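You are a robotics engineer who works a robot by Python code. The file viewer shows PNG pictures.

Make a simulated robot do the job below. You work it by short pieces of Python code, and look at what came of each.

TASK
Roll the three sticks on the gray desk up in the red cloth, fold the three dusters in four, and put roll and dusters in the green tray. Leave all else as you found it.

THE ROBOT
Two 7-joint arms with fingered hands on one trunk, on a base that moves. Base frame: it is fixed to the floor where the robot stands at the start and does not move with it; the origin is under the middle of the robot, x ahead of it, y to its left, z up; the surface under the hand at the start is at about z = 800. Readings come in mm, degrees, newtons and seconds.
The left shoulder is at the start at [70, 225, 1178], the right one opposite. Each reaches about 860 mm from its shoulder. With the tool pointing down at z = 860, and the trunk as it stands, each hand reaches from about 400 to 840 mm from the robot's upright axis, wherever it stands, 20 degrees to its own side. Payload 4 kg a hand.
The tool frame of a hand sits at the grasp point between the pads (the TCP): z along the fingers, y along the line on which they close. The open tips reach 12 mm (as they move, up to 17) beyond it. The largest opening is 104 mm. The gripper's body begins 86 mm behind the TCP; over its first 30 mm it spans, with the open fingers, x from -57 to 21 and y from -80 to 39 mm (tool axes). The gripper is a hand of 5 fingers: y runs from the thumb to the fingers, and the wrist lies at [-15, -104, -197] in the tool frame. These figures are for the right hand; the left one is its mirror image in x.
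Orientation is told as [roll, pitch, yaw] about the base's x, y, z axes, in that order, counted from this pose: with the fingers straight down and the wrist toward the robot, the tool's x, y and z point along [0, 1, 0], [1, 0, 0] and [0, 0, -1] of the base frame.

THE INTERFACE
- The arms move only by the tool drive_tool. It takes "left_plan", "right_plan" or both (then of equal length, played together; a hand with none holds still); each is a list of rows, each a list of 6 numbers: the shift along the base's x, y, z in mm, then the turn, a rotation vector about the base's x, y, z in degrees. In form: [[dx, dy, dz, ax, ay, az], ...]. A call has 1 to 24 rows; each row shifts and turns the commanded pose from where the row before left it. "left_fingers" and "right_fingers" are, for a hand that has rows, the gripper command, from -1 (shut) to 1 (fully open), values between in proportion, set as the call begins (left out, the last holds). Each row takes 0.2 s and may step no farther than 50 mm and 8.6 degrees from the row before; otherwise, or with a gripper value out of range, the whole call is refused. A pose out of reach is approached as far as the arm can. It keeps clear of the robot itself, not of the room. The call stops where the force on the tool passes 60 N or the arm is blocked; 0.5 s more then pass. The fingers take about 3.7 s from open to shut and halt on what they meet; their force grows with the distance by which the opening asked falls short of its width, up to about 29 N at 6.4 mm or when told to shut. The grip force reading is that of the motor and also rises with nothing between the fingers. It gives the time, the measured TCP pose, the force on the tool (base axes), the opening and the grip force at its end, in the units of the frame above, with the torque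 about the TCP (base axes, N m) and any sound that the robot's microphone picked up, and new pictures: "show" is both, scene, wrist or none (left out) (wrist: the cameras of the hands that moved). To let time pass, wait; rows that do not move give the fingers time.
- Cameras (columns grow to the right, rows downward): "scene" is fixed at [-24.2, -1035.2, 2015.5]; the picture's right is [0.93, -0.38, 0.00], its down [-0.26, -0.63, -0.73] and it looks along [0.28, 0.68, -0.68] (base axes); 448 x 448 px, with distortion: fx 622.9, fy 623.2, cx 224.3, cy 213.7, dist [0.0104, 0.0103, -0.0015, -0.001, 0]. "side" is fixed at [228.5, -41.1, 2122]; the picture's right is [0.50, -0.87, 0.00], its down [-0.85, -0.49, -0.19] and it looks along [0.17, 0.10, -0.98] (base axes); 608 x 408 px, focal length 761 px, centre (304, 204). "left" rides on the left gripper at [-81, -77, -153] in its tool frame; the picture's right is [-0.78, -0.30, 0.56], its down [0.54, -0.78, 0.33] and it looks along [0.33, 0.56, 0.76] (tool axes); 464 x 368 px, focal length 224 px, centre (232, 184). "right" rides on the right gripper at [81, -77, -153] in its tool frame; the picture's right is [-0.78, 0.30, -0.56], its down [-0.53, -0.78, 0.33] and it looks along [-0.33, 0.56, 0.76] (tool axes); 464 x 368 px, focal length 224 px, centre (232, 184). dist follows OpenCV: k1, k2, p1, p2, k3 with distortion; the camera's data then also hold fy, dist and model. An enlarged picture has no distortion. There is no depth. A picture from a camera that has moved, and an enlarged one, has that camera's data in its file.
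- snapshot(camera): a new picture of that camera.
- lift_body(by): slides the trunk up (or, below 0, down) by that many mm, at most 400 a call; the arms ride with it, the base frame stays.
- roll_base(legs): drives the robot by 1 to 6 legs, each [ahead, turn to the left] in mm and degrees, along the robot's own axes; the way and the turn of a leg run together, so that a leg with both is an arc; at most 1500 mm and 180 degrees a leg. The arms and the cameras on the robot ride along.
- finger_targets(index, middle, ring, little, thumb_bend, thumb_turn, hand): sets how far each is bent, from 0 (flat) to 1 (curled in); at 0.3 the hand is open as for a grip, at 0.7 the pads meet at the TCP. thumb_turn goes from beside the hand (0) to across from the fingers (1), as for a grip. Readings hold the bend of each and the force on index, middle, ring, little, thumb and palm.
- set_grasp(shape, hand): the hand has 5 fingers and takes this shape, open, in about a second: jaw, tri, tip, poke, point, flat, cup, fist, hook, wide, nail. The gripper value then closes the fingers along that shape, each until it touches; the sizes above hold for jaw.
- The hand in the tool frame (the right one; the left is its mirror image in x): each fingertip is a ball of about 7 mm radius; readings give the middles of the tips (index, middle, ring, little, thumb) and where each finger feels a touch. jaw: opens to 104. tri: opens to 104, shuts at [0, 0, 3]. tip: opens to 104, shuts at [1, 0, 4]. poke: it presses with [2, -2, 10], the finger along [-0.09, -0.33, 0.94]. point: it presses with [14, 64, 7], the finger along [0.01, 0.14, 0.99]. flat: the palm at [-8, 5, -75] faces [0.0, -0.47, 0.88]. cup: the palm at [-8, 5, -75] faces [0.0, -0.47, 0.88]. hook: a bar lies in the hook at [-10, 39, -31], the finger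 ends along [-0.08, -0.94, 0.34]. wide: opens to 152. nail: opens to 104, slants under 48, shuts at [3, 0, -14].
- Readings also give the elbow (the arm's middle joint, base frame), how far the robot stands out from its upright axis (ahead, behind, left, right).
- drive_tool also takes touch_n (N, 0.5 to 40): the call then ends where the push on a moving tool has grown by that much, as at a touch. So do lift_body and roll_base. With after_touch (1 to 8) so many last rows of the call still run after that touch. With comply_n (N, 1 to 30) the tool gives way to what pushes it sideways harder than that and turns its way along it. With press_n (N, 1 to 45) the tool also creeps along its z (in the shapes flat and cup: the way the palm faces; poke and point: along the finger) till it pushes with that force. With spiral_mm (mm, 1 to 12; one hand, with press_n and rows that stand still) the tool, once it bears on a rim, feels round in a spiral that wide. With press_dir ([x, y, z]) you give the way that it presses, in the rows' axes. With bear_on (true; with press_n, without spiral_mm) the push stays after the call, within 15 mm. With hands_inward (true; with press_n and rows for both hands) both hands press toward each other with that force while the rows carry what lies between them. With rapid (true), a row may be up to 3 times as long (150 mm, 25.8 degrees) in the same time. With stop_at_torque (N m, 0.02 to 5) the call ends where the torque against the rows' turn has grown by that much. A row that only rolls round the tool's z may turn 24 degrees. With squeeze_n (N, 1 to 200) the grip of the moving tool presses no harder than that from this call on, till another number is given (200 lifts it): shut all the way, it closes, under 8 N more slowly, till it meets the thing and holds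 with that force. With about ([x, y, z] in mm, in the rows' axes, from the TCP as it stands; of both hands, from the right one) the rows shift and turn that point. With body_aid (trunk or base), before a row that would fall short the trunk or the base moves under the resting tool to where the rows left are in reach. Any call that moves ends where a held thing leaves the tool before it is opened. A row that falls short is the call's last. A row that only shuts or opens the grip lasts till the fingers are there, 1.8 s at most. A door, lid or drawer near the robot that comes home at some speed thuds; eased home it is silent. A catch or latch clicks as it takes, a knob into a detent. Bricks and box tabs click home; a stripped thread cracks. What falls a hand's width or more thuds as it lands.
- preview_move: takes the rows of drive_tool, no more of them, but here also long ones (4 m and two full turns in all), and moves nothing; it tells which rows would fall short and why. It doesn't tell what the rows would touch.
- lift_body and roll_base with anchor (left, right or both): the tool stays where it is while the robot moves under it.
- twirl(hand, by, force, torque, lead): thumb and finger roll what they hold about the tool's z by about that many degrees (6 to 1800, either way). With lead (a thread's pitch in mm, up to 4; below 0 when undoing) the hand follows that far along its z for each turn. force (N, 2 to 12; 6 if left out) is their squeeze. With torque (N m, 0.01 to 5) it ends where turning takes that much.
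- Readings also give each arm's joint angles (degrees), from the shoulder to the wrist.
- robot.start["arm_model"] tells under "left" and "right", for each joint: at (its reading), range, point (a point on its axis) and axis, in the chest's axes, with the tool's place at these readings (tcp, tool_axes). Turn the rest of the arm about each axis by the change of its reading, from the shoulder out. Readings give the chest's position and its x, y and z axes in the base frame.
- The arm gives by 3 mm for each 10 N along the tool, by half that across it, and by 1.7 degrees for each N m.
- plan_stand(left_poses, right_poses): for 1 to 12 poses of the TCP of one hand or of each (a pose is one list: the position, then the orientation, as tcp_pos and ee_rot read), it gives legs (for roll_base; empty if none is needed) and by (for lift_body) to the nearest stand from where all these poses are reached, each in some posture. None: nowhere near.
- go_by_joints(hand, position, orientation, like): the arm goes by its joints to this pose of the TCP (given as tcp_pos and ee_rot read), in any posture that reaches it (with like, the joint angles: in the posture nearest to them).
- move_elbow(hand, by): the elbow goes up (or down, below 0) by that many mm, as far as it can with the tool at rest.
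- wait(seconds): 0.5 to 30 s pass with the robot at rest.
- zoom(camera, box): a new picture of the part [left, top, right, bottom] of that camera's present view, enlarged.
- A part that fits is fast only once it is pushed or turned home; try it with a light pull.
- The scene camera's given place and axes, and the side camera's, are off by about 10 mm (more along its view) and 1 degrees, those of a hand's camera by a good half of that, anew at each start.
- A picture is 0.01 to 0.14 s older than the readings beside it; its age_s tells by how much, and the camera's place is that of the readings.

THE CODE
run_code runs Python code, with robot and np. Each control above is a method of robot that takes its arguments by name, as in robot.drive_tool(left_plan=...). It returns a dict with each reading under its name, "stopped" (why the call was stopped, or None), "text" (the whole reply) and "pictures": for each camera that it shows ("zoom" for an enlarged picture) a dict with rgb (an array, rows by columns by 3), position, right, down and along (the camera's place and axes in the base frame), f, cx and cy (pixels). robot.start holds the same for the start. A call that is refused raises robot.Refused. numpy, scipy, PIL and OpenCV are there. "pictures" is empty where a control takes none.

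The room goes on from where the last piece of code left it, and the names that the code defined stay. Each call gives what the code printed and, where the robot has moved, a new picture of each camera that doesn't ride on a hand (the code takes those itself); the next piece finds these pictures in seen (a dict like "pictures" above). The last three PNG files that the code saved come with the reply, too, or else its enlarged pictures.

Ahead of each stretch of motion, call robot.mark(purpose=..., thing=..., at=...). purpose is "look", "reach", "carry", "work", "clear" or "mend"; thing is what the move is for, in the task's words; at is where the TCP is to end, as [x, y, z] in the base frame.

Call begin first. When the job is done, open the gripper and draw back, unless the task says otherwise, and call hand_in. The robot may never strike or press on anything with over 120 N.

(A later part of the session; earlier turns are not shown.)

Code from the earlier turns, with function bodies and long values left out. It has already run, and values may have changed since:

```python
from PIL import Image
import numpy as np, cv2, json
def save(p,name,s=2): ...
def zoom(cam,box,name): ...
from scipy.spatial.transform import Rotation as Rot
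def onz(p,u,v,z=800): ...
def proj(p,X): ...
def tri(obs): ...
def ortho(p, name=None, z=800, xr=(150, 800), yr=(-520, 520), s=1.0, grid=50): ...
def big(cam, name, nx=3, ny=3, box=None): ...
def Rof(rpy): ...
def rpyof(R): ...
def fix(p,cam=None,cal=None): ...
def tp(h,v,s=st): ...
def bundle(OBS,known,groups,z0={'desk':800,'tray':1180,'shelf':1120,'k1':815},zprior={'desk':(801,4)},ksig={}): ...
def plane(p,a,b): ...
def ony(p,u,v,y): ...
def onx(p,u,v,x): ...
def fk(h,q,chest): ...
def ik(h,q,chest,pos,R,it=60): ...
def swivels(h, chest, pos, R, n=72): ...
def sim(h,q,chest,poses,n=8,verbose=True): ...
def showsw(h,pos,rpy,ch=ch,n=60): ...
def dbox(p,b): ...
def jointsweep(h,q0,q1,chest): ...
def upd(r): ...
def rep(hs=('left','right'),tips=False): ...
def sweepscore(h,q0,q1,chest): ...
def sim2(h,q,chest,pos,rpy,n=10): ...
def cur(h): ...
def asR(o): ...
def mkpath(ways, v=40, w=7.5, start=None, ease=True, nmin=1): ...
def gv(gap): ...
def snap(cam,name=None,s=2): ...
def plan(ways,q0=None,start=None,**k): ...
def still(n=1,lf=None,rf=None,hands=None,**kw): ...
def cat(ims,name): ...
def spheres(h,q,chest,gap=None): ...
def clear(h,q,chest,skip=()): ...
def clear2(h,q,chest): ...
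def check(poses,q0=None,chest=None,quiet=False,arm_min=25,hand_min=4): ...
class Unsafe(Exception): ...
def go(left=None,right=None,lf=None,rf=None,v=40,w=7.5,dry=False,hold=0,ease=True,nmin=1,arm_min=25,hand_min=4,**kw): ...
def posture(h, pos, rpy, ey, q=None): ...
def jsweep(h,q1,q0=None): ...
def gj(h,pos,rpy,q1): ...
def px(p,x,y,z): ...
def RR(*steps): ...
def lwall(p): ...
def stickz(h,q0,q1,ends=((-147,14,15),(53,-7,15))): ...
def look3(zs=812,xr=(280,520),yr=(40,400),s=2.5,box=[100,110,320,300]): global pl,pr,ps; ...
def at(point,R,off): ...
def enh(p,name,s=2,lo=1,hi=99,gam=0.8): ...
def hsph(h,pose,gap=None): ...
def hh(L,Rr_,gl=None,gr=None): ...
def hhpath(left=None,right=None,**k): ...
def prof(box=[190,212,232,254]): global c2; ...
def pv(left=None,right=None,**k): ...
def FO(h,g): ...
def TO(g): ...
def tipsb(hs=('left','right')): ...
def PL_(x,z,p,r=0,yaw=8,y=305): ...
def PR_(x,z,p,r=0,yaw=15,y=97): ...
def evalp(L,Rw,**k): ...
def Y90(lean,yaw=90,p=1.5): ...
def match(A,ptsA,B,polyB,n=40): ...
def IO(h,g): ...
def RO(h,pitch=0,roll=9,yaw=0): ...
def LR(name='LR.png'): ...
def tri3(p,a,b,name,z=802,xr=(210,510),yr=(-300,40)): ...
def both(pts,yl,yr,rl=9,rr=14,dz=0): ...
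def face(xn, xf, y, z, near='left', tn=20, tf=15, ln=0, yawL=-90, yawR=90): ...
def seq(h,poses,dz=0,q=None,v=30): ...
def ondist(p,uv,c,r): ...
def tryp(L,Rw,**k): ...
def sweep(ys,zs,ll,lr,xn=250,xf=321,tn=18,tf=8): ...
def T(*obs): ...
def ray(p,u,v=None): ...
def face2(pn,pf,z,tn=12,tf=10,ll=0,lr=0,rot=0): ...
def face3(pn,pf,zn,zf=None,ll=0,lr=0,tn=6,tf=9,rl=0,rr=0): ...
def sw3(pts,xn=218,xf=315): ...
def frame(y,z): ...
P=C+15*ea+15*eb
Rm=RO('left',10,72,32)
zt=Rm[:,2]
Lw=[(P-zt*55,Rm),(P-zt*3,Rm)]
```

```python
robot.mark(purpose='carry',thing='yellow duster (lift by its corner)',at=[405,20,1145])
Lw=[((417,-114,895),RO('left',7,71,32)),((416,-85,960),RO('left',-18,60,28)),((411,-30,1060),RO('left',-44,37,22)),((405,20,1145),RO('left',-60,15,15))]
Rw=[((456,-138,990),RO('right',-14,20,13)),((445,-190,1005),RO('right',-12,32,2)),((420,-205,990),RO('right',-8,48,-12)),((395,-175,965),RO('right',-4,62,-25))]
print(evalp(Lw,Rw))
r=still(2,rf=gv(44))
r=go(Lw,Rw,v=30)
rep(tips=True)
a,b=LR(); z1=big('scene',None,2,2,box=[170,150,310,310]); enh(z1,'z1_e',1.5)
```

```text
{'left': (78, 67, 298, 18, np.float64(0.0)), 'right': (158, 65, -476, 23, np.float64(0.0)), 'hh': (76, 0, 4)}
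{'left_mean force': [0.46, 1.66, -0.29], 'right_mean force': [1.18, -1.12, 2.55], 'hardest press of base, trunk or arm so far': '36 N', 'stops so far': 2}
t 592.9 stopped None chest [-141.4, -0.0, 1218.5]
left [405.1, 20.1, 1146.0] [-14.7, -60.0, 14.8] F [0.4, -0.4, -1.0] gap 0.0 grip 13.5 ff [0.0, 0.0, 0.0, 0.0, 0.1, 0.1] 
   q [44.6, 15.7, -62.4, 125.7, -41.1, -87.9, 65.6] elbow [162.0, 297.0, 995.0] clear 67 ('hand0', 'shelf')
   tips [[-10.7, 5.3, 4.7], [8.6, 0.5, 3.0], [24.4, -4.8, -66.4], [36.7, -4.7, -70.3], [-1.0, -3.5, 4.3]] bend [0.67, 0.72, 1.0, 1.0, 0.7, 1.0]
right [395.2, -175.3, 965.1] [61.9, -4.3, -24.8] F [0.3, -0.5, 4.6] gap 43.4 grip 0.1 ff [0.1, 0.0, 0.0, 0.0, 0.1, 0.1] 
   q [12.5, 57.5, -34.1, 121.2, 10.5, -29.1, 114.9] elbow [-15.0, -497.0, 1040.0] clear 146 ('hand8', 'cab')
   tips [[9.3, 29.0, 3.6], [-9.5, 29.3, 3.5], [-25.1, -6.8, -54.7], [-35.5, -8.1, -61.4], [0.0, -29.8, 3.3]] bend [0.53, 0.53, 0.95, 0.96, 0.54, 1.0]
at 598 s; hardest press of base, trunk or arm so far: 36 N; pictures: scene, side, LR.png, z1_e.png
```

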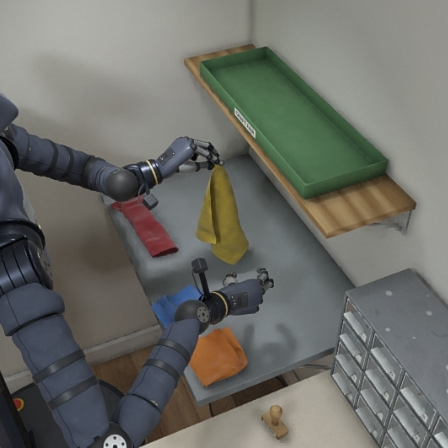

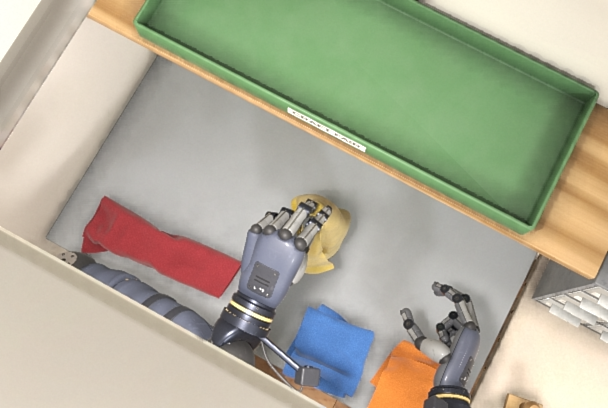

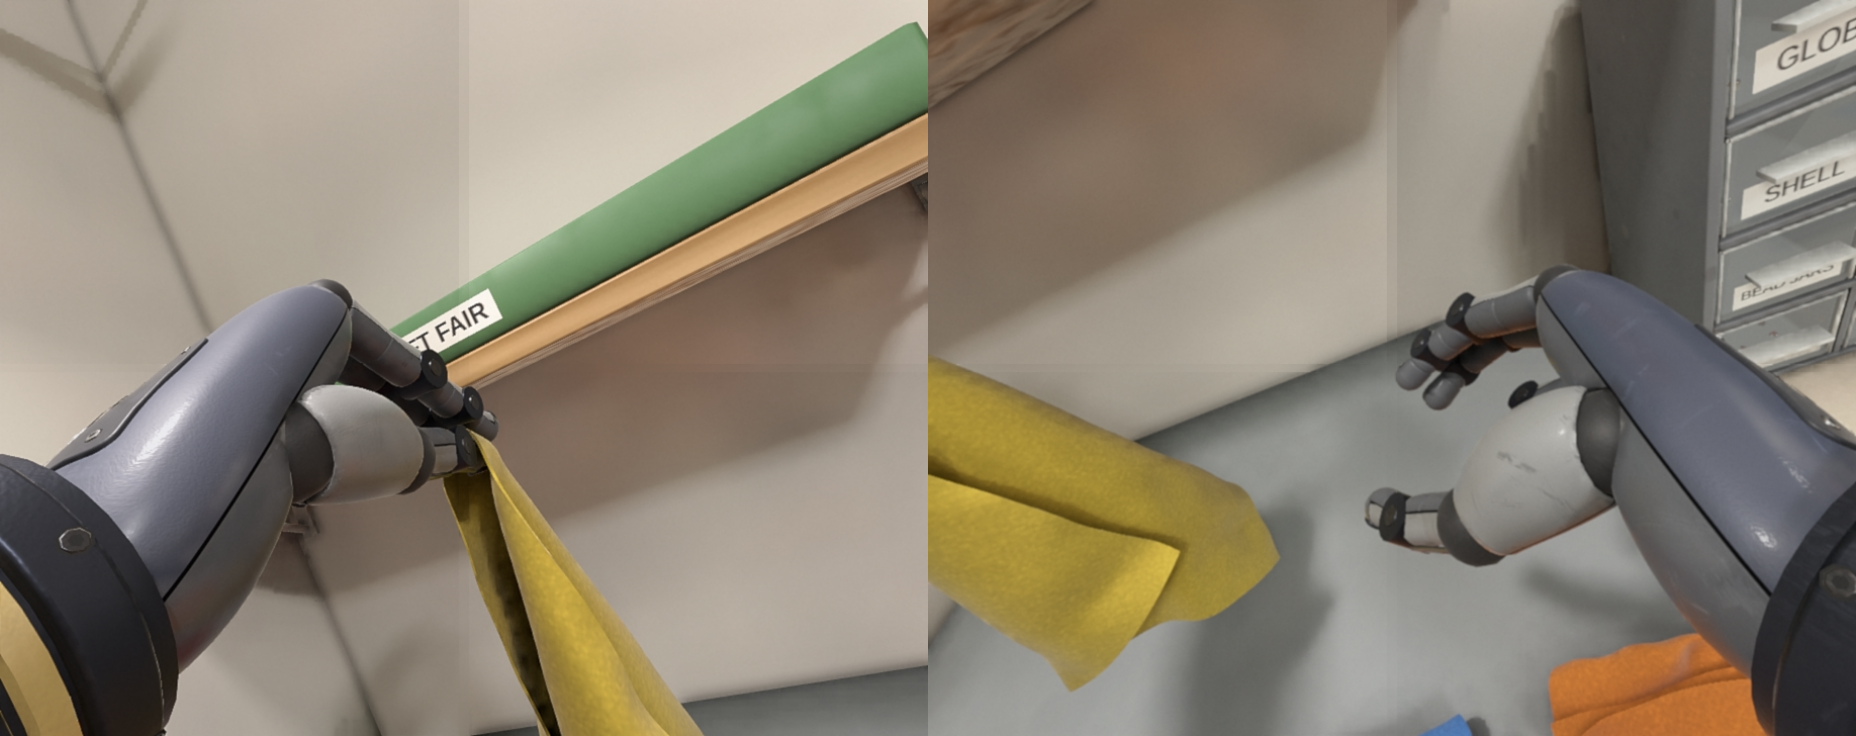

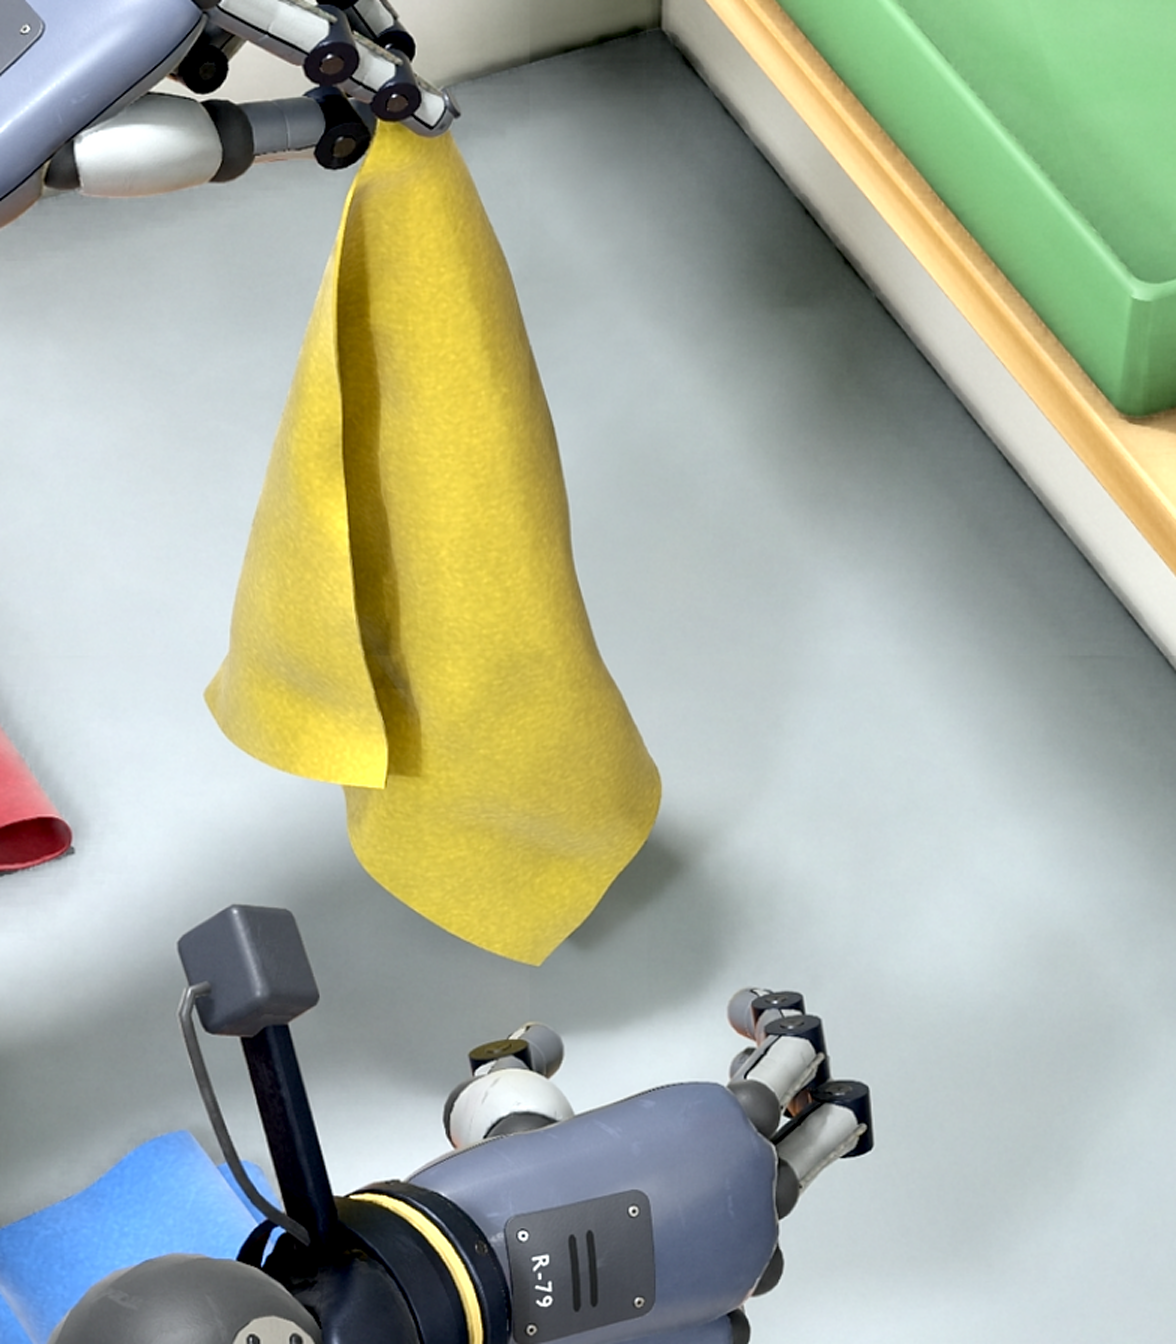

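```python
z2=big('side',None,2,2,box=[280,185,365,285]); enh(z2,'z2_e',1)
zb=zoom('right',[0,210,190,360],'zb'); zb['cam']='right'; enh(zb,'zb_e',2)
print('Y1',T((b,(1179-928,551)),(z1,(385/1.5,787/1.5))))
print('bottom',T((b,(1279-928,558)),(z1,(540/1.5,965/1.5))))
print('lobe',T((b,(1071-928,691)),(z1,(205/1.5,695/1.5))))
B=fix(b);S=fix(z1)
match(B,[(1140-928,539),(1100-928,529),(1050-928,514),(1000-928,495),(940-928,478)],S,np.array([(385,787),(385,745),(375,690),(358,620),(348,520),(343,430),(337,300)])/1.5)
match(B,[(1170-928,572),(1160-928,594),(1145-928,620),(1125-928,648),(1100-928,672)],S,np.array([(385,787),(340,784),(290,772),(245,750),(218,725),(205,695)])/1.5)
```

```text
zb (368, 464, 3) 548.0 566.6 -62.7
Y1 (array([366. , -73.5, 980.4]), [4.7, 4.7])
bottom (array([424.4, -42. , 860.8]), [2.4, 2.4])
lobe (array([366.1,  86.4, 880.5]), [0.2, 0.2])
(212, 539) [257. 518.] [ 358.1  -85.8 1003.5] [0.0, 0.0]
(172, 529) [254. 482.] [ 363.3  -70.8 1009.2] [0.0, 0.0]
(122, 514) [247. 447.] [ 362.8  -65.  1024.3] [0.0, 0.0]
(72, 495) [240. 421.] [ 359.9  -65.9 1041.1] [0.0, 0.0]
(12, 478) [235. 377.] [ 363.3  -52.7 1052.6] [0.0, 0.0]
(242, 572) [257. 525.] [375.5 -45.9 954.4] [2.3, 2.3]
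(232, 594) [251. 524.] [381.3 -19.5 930.5] [0.0, 0.0]
(217, 620) [224. 522.] [373.6  -7.1 923.7] [0.1, 0.1]
(197, 648) [194. 515.] [365.8   9.9 915.9] [0.1, 0.1]
(172, 672) [166. 501.] [358.8  27.2 911.7] [0.0, 0.0]
at 598 s; hardest press of base, trunk or arm so far: 36 N; pictures: z2_e.png, zb.png, zb_e.png
```

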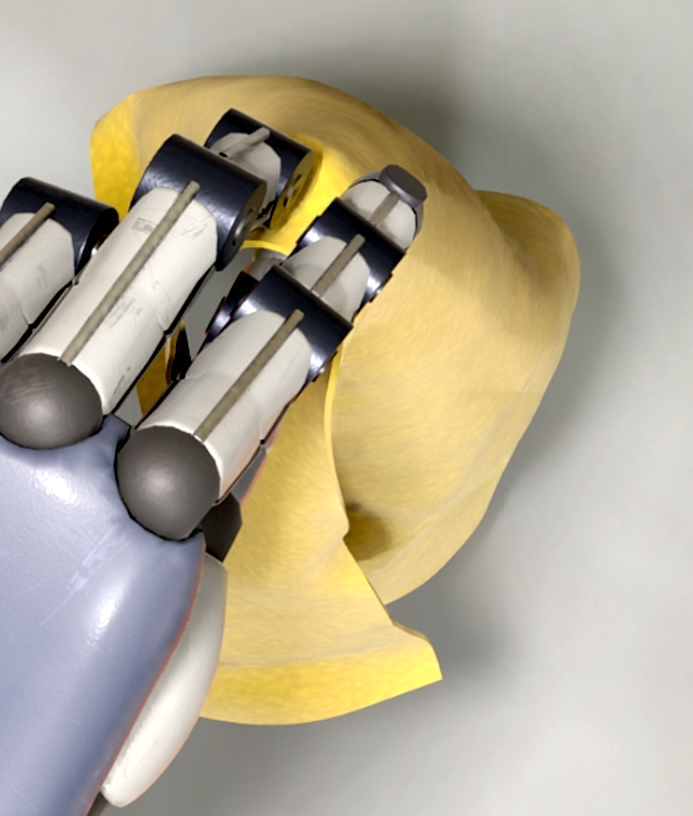

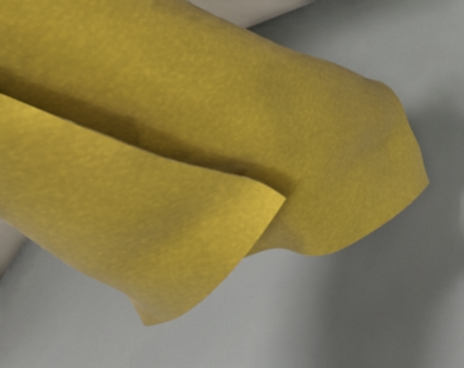

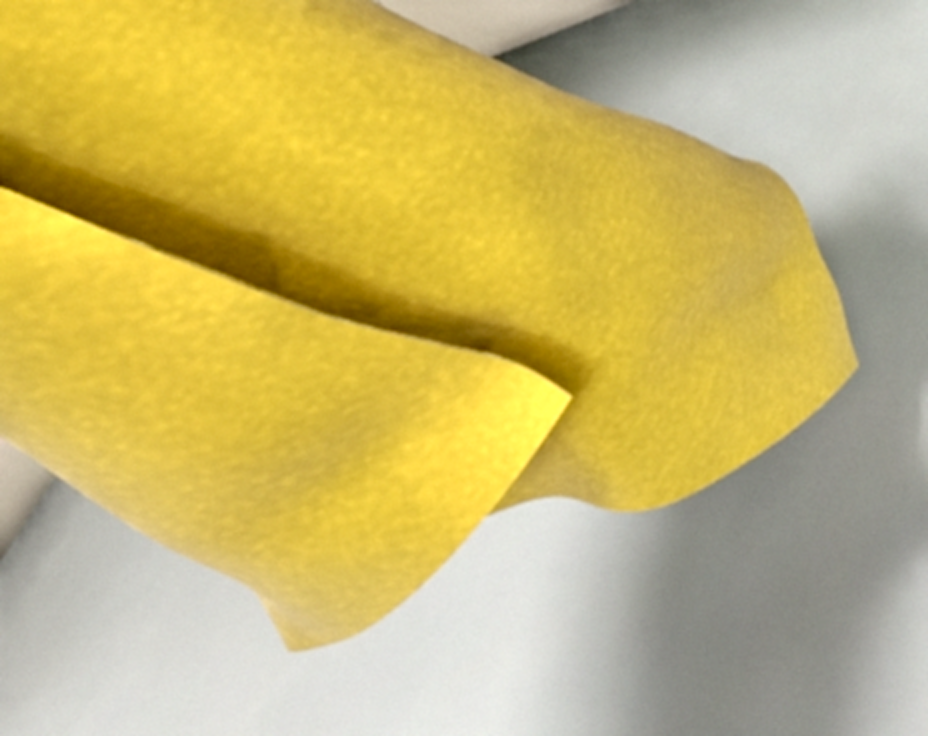

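```python
z1=big('scene',None,2,2,box=[185,200,265,280]); 
z2=big('side',None,2,2,box=[280,185,365,285])
zb=zoom('right',[0,210,190,360],'zb'); zb['cam']='right'
Image.fromarray(np.hstack([cv2.resize(z1['rgb'],(816,816)),z2['rgb']])).save('sz.png'); enh(zb,'zb_e',2); print(z1['rgb'].shape,z2['rgb'].shape); rep(['left'])
```

```text
zb (368, 464, 3) 548.0 566.6 -62.7
(896, 896, 3) (816, 693, 3)
t 592.9 stopped None chest [-141.4, -0.0, 1218.5]
left [405.1, 20.1, 1146.0] [-14.7, -60.0, 14.8] F [0.4, -0.4, -1.0] gap 0.0 grip 13.5 ff [0.0, 0.0, 0.0, 0.0, 0.1, 0.1] 
   q [44.6, 15.7, -62.4, 125.7, -41.1, -87.9, 65.6] elbow [162.0, 297.0, 995.0] clear 67 ('hand0', 'shelf')
at 598 s; hardest press of base, trunk or arm so far: 36 N; pictures: zb.png, sz.png, zb_e.png
```

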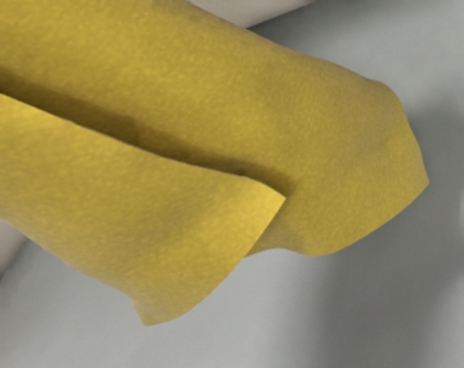

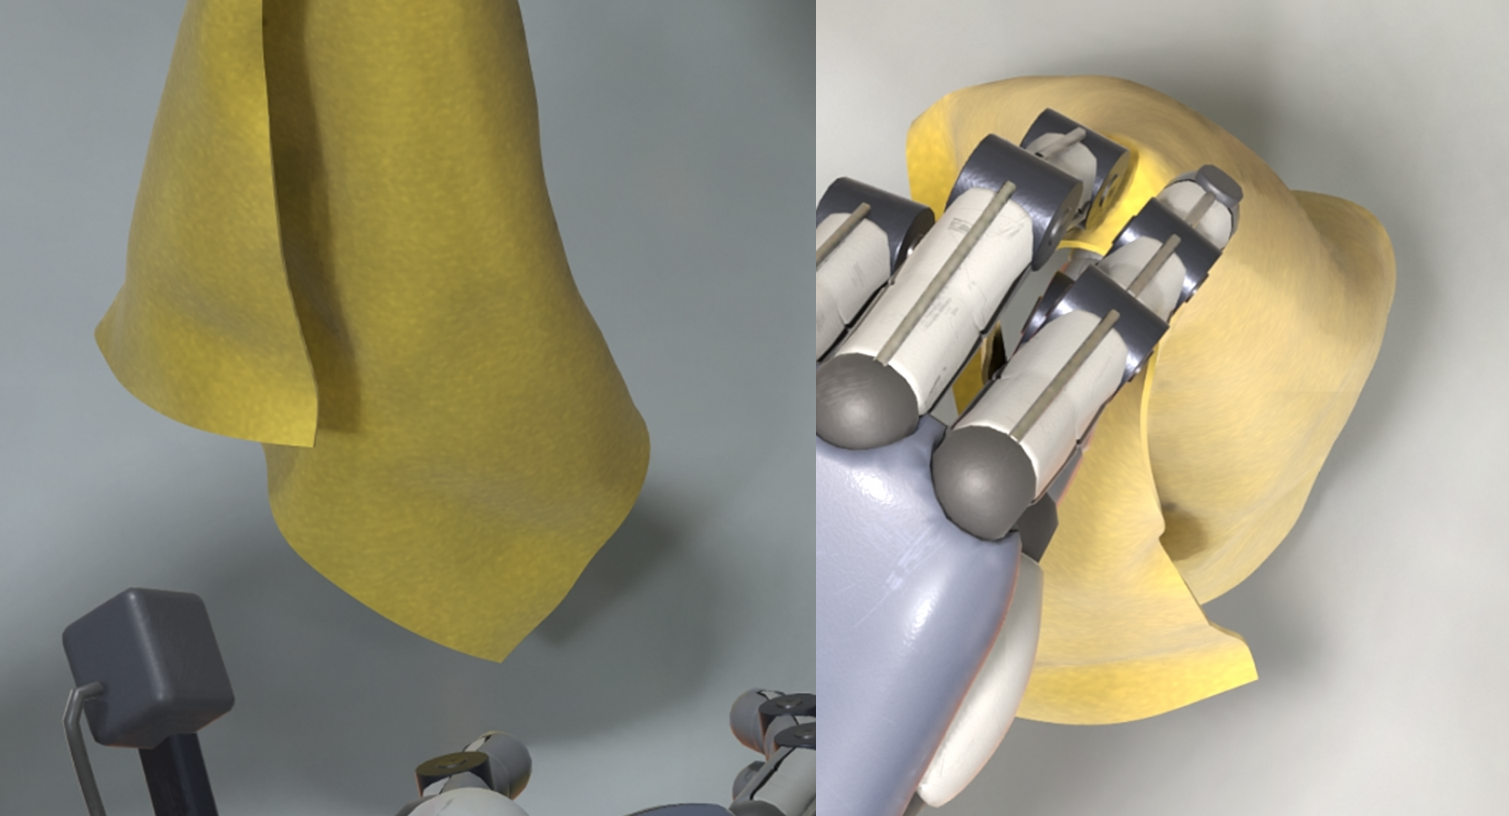

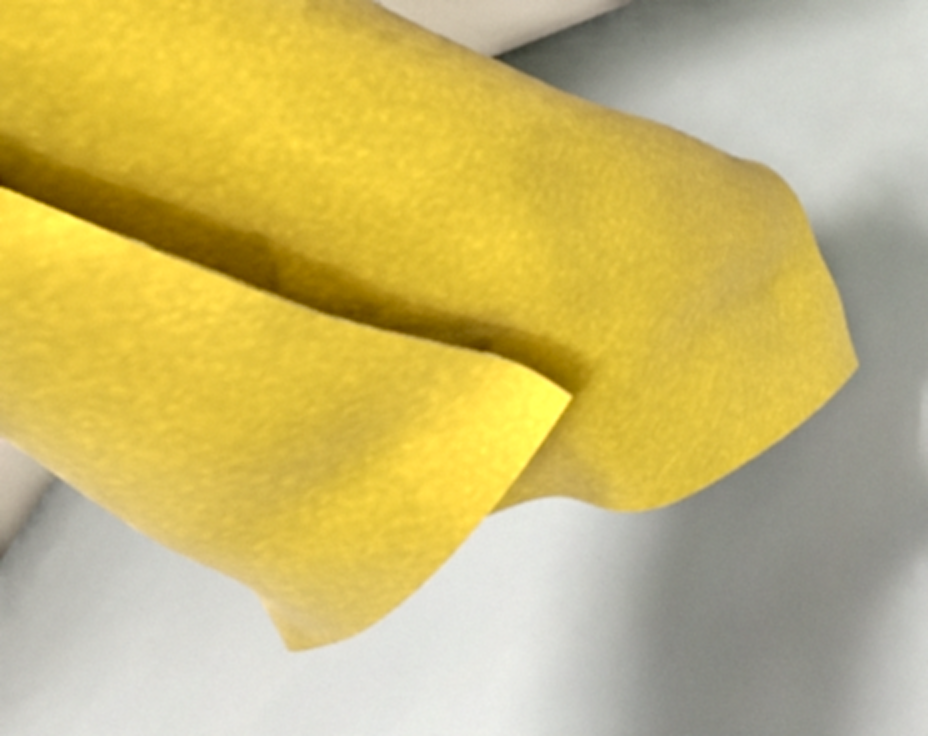

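```python
k=896/816
print('Y1',T((zb,(572/2,397/2)),(z1,(314*k,446*k)),(z2,(1258-816,679))))
print('Y1',T((zb,(572/2,397/2)),(z2,(1258-816,679))),T((z1,(314*k,446*k)),(z2,(1258-816,679))))
B=fix(zb);S=fix(z1);D=fix(z2)
eD=np.array([(1258,679),(1252,652),(1240,636),(1212,622),(1190,585),(1160,542),(1165,528),(1152,470),(1147,420),(1155,350)])-[816,0]
match(B,np.array([(535,373),(495,353),(440,343),(380,328),(320,310),(250,285),(130,240),(10,192)])/2,D,eD)
fD=np.array([(1258,679),(1210,696),(1160,715),(1110,725),(1060,724),(1020,718)])-[816,0]
match(S,np.array([(280,445),(240,440),(200,430),(160,412)])*k,D,fD)
match(B,np.array([(545,440),(515,480),(480,525),(430,580)])/2,D,fD)
print('body', T((zb,(770/2,168/2)),(z1,(648*k,430*k)),(z2,(1385-816,225))))
```

```text
Y1 (array([379.9, -30.6, 941. ]), [0.8, 0.3, 0.6])
Y1 (array([380. , -30.5, 941.2]), [0.7, 0.7]) (array([379.7, -30.3, 940.5]), [0.2, 0.2])
(np.float64(267.5), np.float64(186.5)) [348. 522.] [399.3   0.7 926.5] [0.0, 0.0]
(np.float64(247.5), np.float64(176.5)) [345. 509.] [399.7   2.1 937.4] [0.0, 0.0]
(np.float64(220.0), np.float64(171.5)) [348. 530.] [394.1  -1.2 953.4] [0.0, 0.0]
(np.float64(190.0), np.float64(164.0)) [438. 663.] [376.2 -28.9 984.6] [0.0, 0.0]
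(np.float64(160.0), np.float64(155.0)) [440. 669.] [373.8 -29.9 996.4] [0.0, 0.0]
(np.float64(125.0), np.float64(142.5)) [440. 669.] [ 372.2  -30.1 1008.7] [0.0, 0.0]
(np.float64(65.0), np.float64(120.0)) [439. 666.] [ 370.2  -30.  1027.3] [0.0, 0.0]
(np.float64(5.0), np.float64(96.0)) [437. 658.] [ 369.2  -29.4 1043.4] [0.0, 0.0]
(np.float64(307.4509803921569), np.float64(488.6274509803922)) [400. 694.] [373.4 -24.6 938.2] [0.0, 0.0]
(np.float64(263.5294117647059), np.float64(483.13725490196083)) [350. 713.] [365.7 -18.  937. ] [0.1, 0.1]
(np.float64(219.60784313725492), np.float64(472.15686274509807)) [294. 725.] [358.5  -9.7 935.7] [0.0, 0.0]
(np.float64(175.68627450980392), np.float64(452.39215686274514)) [225. 721.] [352.8   2.5 933.2] [0.0, 0.0]
(np.float64(272.5), np.float64(220.0)) [405. 692.] [374.  -25.3 939.6] [0.0, 0.0]
(np.float64(257.5), np.float64(240.0)) [366. 707.] [367.9 -20.  939. ] [0.0, 0.0]
(np.float64(240.0), np.float64(262.5)) [318. 720.] [361.3 -13.3 937.8] [0.0, 0.0]
(np.float64(215.0), np.float64(290.0)) [250. 724.] [354.5  -2.3 935.5] [0.0, 0.0]
body (array([481.5,  -7.1, 879.8]), [3.3, 3.4, 0.2])
at 598 s; hardest press of base, trunk or arm so far: 36 N; pictures: none, as the robot has not moved
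```

```python
match(S,np.array([(317,410),(316,385),(303,330),(285,270),(276,200),(270,120)])*k,D,eD)
C=np.array([380,-30.5,941]); eb=np.array([-.7,.7,-.1]); ea=np.array([.12,.25,.96])
P=C+15*ea+15*eb; print(P)
for pi,ro,ya in [(10,80,15),(10,80,25),(10,80,35)]:
    Rm=RO('right',pi,ro,ya); G=P-3*Rm[:,2]-6*Rm[:,1]
    Rw=[(G-eb*30-Rm[:,2]*35,Rm),(G-eb*25,Rm),(G,Rm)]
    print(ya,G,evalp([cur('left')]*3,Rw))
```

```text
(np.float64(348.07843137254906), np.float64(450.1960784313726)) [437. 655.] [382.  -27.3 949. ] [0.0, 0.0]
(np.float64(346.98039215686276), np.float64(422.74509803921575)) [424. 636.] [383.4 -23.5 953.5] [0.0, 0.0]
(np.float64(332.7058823529412), np.float64(362.3529411764706)) [433. 648.] [379.2 -26.6 976. ] [0.0, 0.0]
(np.float64(312.9411764705883), np.float64(296.47058823529414)) [439. 664.] [374.1 -29.3 999.8] [0.0, 0.0]
(np.float64(303.05882352941177), np.float64(219.60784313725492)) [436. 653.] [ 372.8  -28.3 1021.7] [0.0, 0.0]
(np.float64(296.47058823529414), np.float64(131.76470588235296)) [355. 557.] [ 379.9   -7.5 1026.9] [0.0, 0.0]
[371.3 -16.2 953.9]
15 [366.4 -20.6 955.5] {'left': (80, 67, 297, 18, np.float64(0.0)), 'right': (163, 105, -442, 20, np.float64(0.0)), 'hh': (132, 15, 15)}
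25 [367.3 -21.4 955.5] {'left': (80, 67, 297, 18, np.float64(0.0)), 'right': (125, 78, -408, 11, np.float64(0.0)), 'hh': (132, 15, 15)}
35 [368.2 -22.  955.5] {'left': (80, 67, 297, 18, np.float64(0.0)), 'right': (92, 57, -370, 6, np.float64(0.0)), 'hh': (132, 15, 15)}
at 598 s; hardest press of base, trunk or arm so far: 36 N; pictures: none, as the robot has not moved
```

```python
robot.mark(purpose='reach',thing='yellow duster second corner',at=[368,-19,955])
P=np.array([372.5,-14,953]); Rm=RO('right',10,80,20); G=P-3*Rm[:,2]-5*Rm[:,1]
Rw=[(G-eb*30-Rm[:,2]*35,RO('right',8,78,14)),(G-eb*25,Rm),(G,Rm)]
r=go(None,Rw,rf=gv(34),v=22)
rep(['right'],tips=True); tipsb(['right'])
z1=big('scene',None,2,2,box=[185,200,265,280]); z2=big('side',None,2,2,box=[280,195,375,305])
zb=zoom('right',[150,160,320,300],'zb'); zb['cam']='right'
Image.fromarray(np.hstack([cv2.resize(z1['rgb'],(816,816)),z2['rgb']])).save('sz.png'); enh(zb,'zb_e',2)
```

```text
t 600.5 stopped None chest [-141.5, -0.0, 1218.5]
right [368.8, -18.3, 954.7] [80.0, 10.3, 19.8] F [3.0, -1.1, 2.3] gap 33.3 grip 0.0 ff [0.0, 0.0, 0.0, 0.0, 0.0, 0.0] 
   q [86.0, 39.9, -126.6, 92.5, 46.0, 29.6, 122.0] elbow [190.0, -424.0, 1188.0] clear 121 ('hand15', 'shelf')
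   tips [[9.4, 24.4, 4.5], [-8.8, 24.1, 4.8], [-25.1, -6.8, -54.7], [-35.5, -8.1, -61.4], [0.2, -25.1, 2.1]] bend [0.57, 0.57, 0.95, 0.96, 0.57, 1.0]
right [[390.8, -3.9, 958.7], [388.4, -7.8, 941.0], [379.7, -76.3, 940.9], [379.8, -85.2, 932.2], [344.8, -24.7, 959.0]]
zb (368, 464, 3) 589.8 224.1 63.1
at 603 s; hardest press of base, trunk or arm so far: 36 N; pictures: scene, side, zb.png, sz.png, zb_e.png
```

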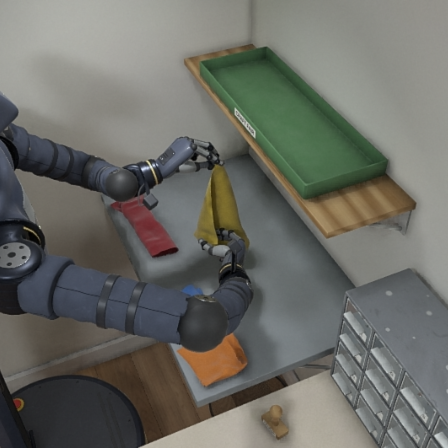

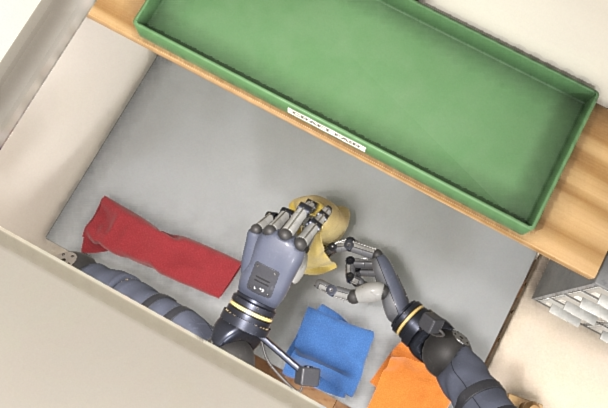

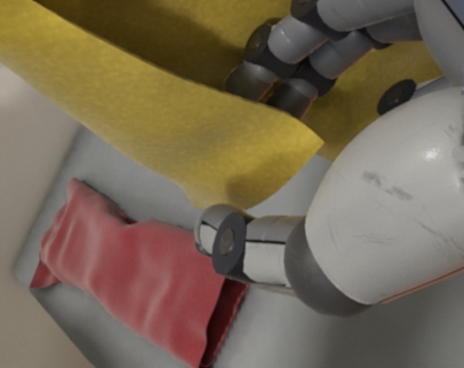

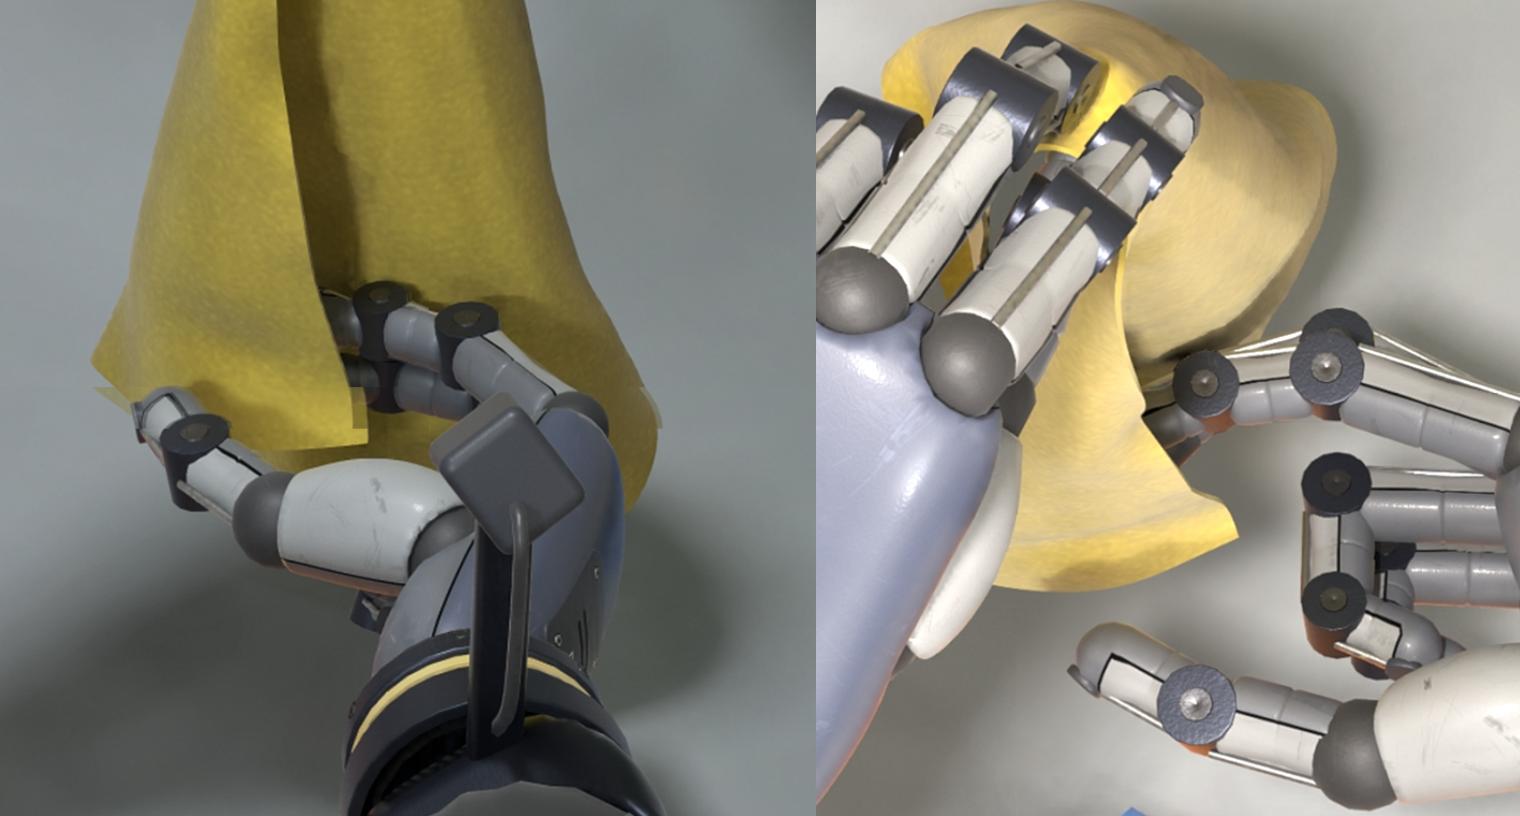

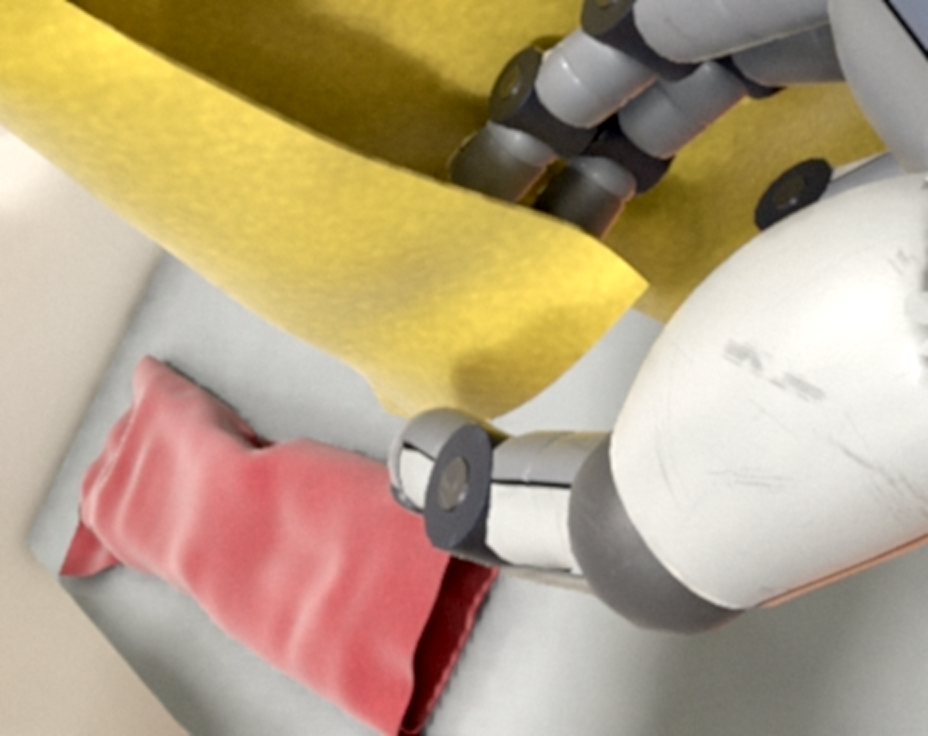

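```python
z2=big('side',None,2,2,box=[280,195,375,305])
zb=zoom('right',[150,160,320,300],'zb'); zb['cam']='right'
Image.fromarray(np.hstack([cv2.resize(np.asarray(zb['rgb']).astype(np.uint8),(928,736)),z2['rgb'][:736]])).save('sz.png')
```

```text
zb (368, 464, 3) 589.8 224.1 63.1
at 603 s; hardest press of base, trunk or arm so far: 36 N; pictures: zb.png, sz.png
```

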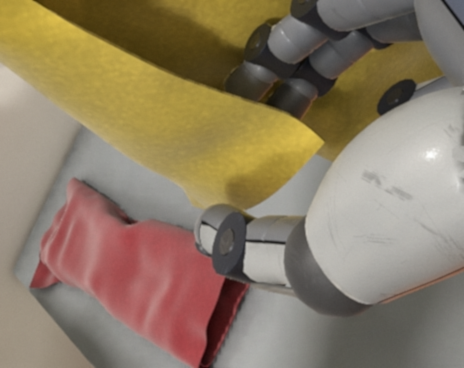

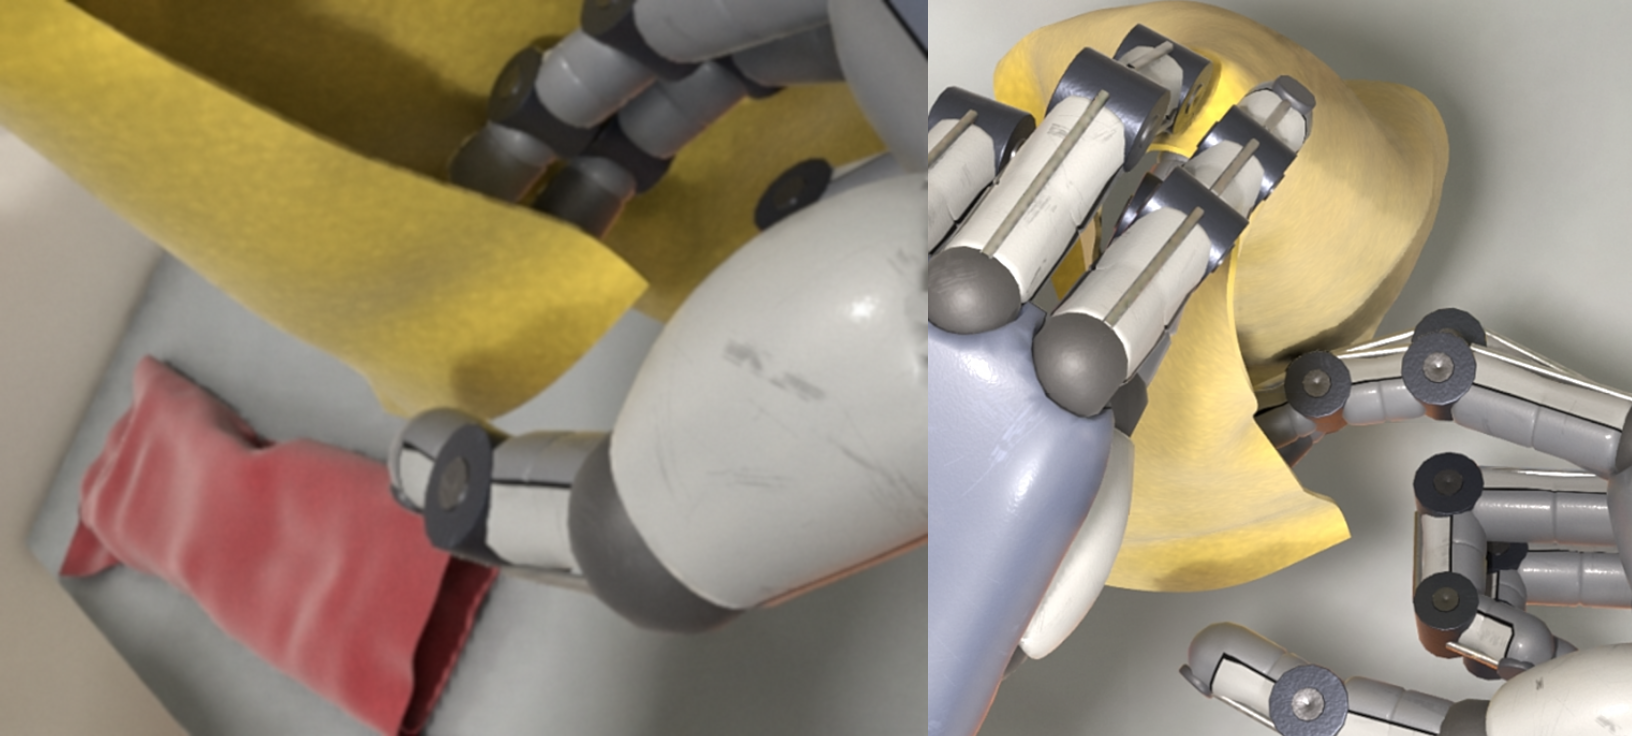

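```python
C2,e=T((zb,(648/2,286/2)),(z2,(1351-928,537))); p,R=cur('right'); R=asR(R); print(C2,e,R.T@(C2-p))
B=fix(zb);D=fix(z2)
fD=np.array([(1351,537),(1310,556),(1270,575),(1220,588),(1170,591),(1110,585)])-[928,0]
match(B,np.array([(620,320),(590,355),(550,388),(500,415)])/2,D,fD)
```

```text
[382.9 -33.5 941.1] [0.2, 0.2] [-15.1  10.4 -16.7]
(np.float64(310.0), np.float64(160.0)) [390. 552.] [376.9 -29.1 939.6] [0.0, 0.0]
(np.float64(295.0), np.float64(177.5)) [355. 569.] [370.3 -24.3 938.1] [0.0, 0.0]
(np.float64(275.0), np.float64(194.0)) [310. 583.] [363.  -17.4 937.1] [0.0, 0.0]
(np.float64(250.0), np.float64(207.5)) [250. 591.] [355.6  -7.  935.8] [0.0, 0.0]
at 603 s; hardest press of base, trunk or arm so far: 36 N; pictures: none, as the robot has not moved
```

```python
d=R@np.array([0,3,-3.5])
rows=[list(d/4)+[0,0,0]]*4+[[0]*6]*4
r=upd(robot.drive_tool(right_plan=rows,right_fingers=-1,squeeze_n=14))
rep(tips=True)
z2=big('side',None,2,2,box=[280,195,375,305])
zb=zoom('right',[150,160,320,300],'zb'); zb['cam']='right'
Image.fromarray(np.hstack([cv2.resize(np.asarray(zb['rgb']).astype(np.uint8),(928,736)),z2['rgb'][80:]])).save('sz.png')
```

```text
t 605.1 stopped None chest [-141.3, -0.0, 1218.5]
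left [405.3, 20.3, 1145.4] [-14.8, -60.0, 14.8] F [0.2, 0.1, -1.0] gap 0.0 grip 14.2 ff [0.1, 0.1, 0.0, 0.1, 0.0, 0.0] 
   q [44.5, 15.8, -62.4, 125.7, -41.1, -87.8, 65.7] elbow [161.0, 298.0, 995.0] clear 67 ('hand0', 'shelf')
   tips [[-10.7, 5.3, 4.7], [9.3, 1.5, 3.3], [24.4, -4.8, -66.4], [36.7, -4.7, -70.3], [-1.0, -3.5, 4.3]] bend [0.67, 0.72, 1.0, 1.0, 0.7, 1.0]
right [372.5, -21.3, 954.5] [80.0, 10.3, 19.8] F [1.8, 0.4, 2.6] gap 0.0 grip 14.3 ff [0.0, 0.0, 0.0, 0.0, 0.1, 0.0] 
   q [86.4, 39.7, -127.1, 91.7, 45.6, 30.3, 122.8] elbow [191.0, -424.0, 1190.0] clear 118 ('hand15', 'shelf')
   tips [[8.6, 0.1, 3.2], [-8.3, 3.5, 4.9], [-25.1, -6.8, -54.7], [-35.5, -8.1, -61.4], [-1.9, -9.6, 6.1]] bend [0.7, 0.7, 0.95, 0.96, 0.7, 1.0]
zb (368, 464, 3) 589.8 224.1 63.1
at 607 s; hardest press of base, trunk or arm so far: 36 N; pictures: scene, side, zb.png, sz.png
```

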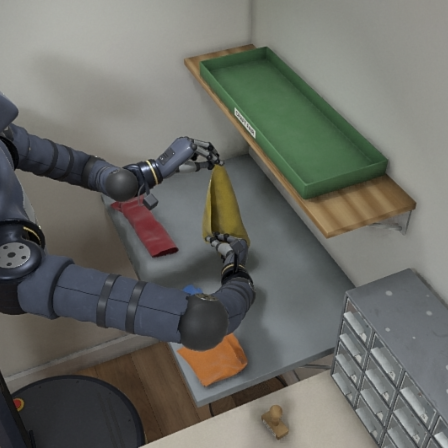

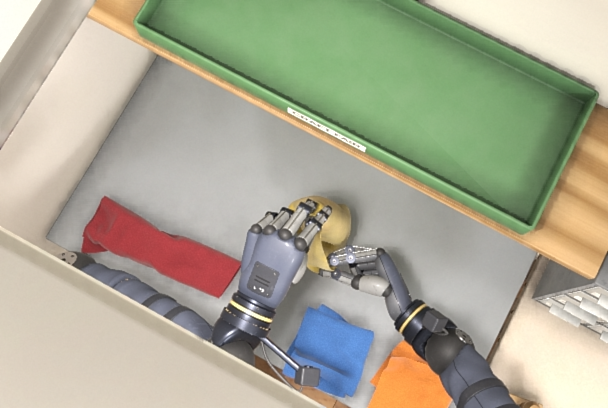

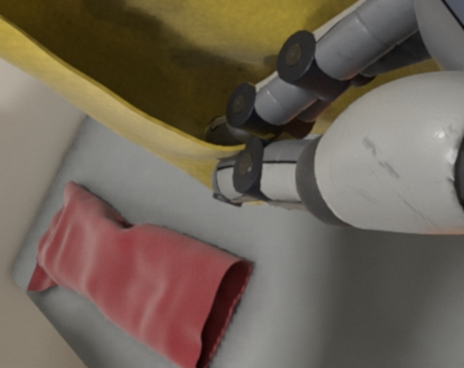

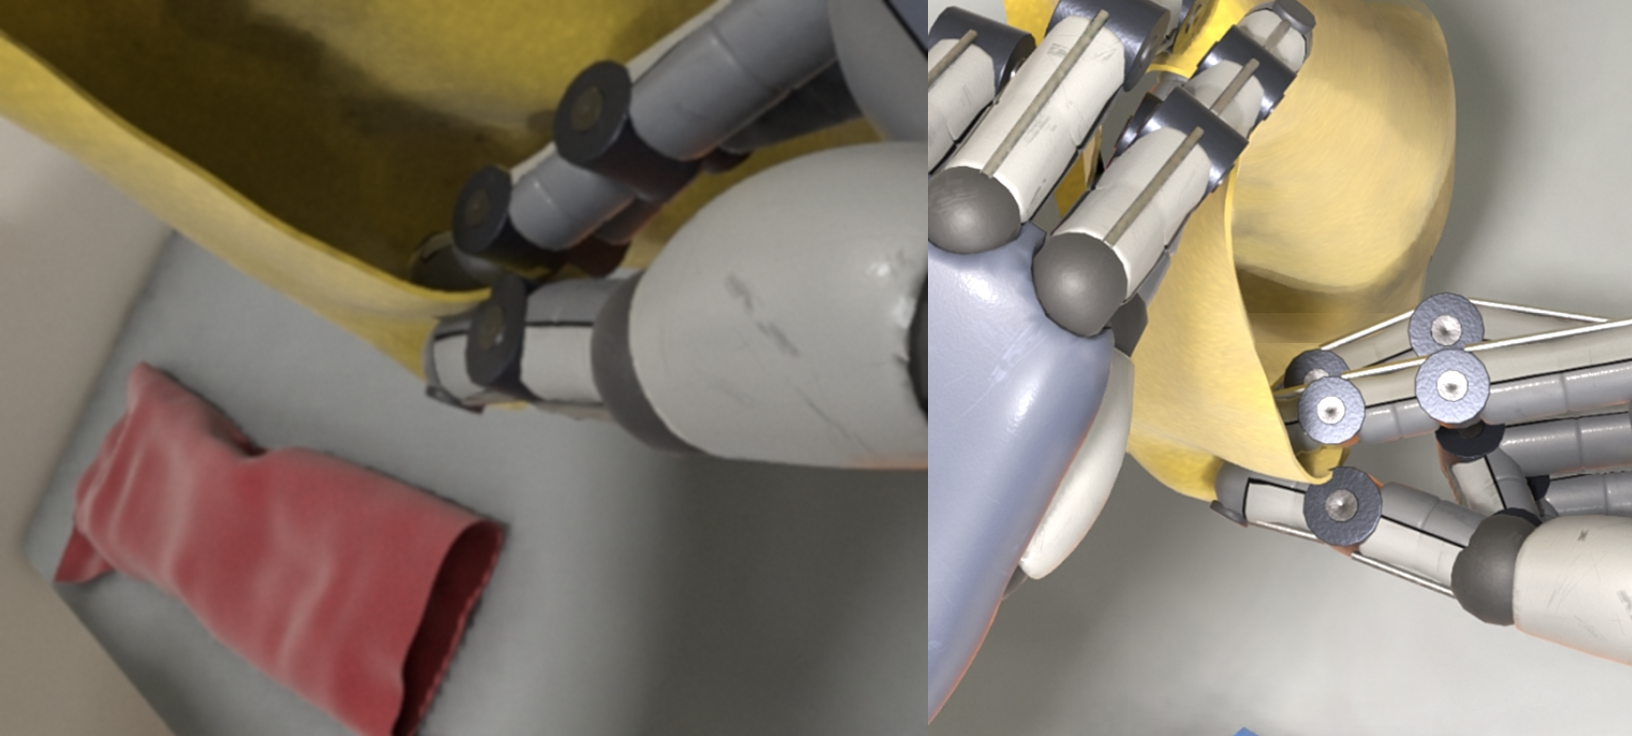

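```python
def arc(cen0,cen1,v0,v1,d,n,OL0,OL1,OR0,OR1):
    L=[];Rw=[]
    from scipy.spatial.transform import Slerp
    v0=np.array(v0,float);v1=np.array(v1,float); v0/=np.linalg.norm(v0); v1/=np.linalg.norm(v1); om=np.arccos(v0@v1)
    sl=Slerp([0,1],Rot.from_matrix([OL0,OL1])); sr=Slerp([0,1],Rot.from_matrix([OR0,OR1]))
    for t in np.linspace(0,1,n+1)[1:]:
        v=(np.sin((1-t)*om)*v0+np.sin(t*om)*v1)/np.sin(om); c=np.array(cen0)*(1-t)+np.array(cen1)*t
        dd=d[0]*(1-t)+d[1]*t-6*np.sin(np.pi*t)
        L.append((c+v*dd/2,sl(t).as_matrix())); Rw.append((c-v*dd/2,sr(t).as_matrix()))
    return L,Rw
pl,Rl=cur('left'); pr,Rr=cur('right'); Rl=asR(Rl); Rr=asR(Rr); print(np.linalg.norm(pl-pr))
for yl,rl,yal in [(75,10,0),(75,10,10),(60,10,5)]:
    Lw,Rw=arc((pl+pr)/2,(385,yl-98,1072),pl-pr,(0,1,0),(198,196),4,Rl,RO('left',-24,rl,yal),Rr,RO('right',-22,22,0))
    print(yl,rl,yal,evalp(Lw,Rw))
    L2=[((x,yl,z),RO('left',p_,rl,yal)) for x,z,p_ in [(365,1040,-24),(440,975,-20),(500,928,-15),(440,890,-25),(372,824,-30)]]
    R2=[((x,yl-196,z),RO('right',p_,18,0)) for x,z,p_ in [(365,1040,-24),(440,975,-20),(500,928,-15),(440,890,-25),(372,824,-30)]]
    print('   ',evalp(Lw+L2,Rw+R2))
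```

```text
198.11413377141983
75 10 0 {'left': (25, 67, 352, 11, np.float64(0.0)), 'right': (166, 82, -434, 11, np.float64(0.0)), 'hh': (66, 15, 15)}
    {'left': (9, 33, 366, 10, np.float64(0.0)), 'right': (124, 31, -432, 8, np.float64(0.0)), 'hh': (53, 15, 15)}
75 10 10 {'left': (60, 67, 317, 11, np.float64(0.0)), 'right': (166, 82, -434, 11, np.float64(0.0)), 'hh': (42, 15, 15)}
    {'left': (28, 33, 347, 11, np.float64(0.0)), 'right': (124, 31, -432, 8, np.float64(0.0)), 'hh': (26, 15, 15)}
60 10 5 {'left': (56, 67, 321, 12, np.float64(0.0)), 'right': (167, 82, -434, 11, np.float64(0.0)), 'hh': (53, 15, 15)}
    {'left': (28, 33, 347, 12, np.float64(0.0)), 'right': (126, 31, -435, 7, np.float64(0.0)), 'hh': (39, 15, 15)}
at 607 s; hardest press of base, trunk or arm so far: 36 N; pictures: none, as the robot has not moved
```

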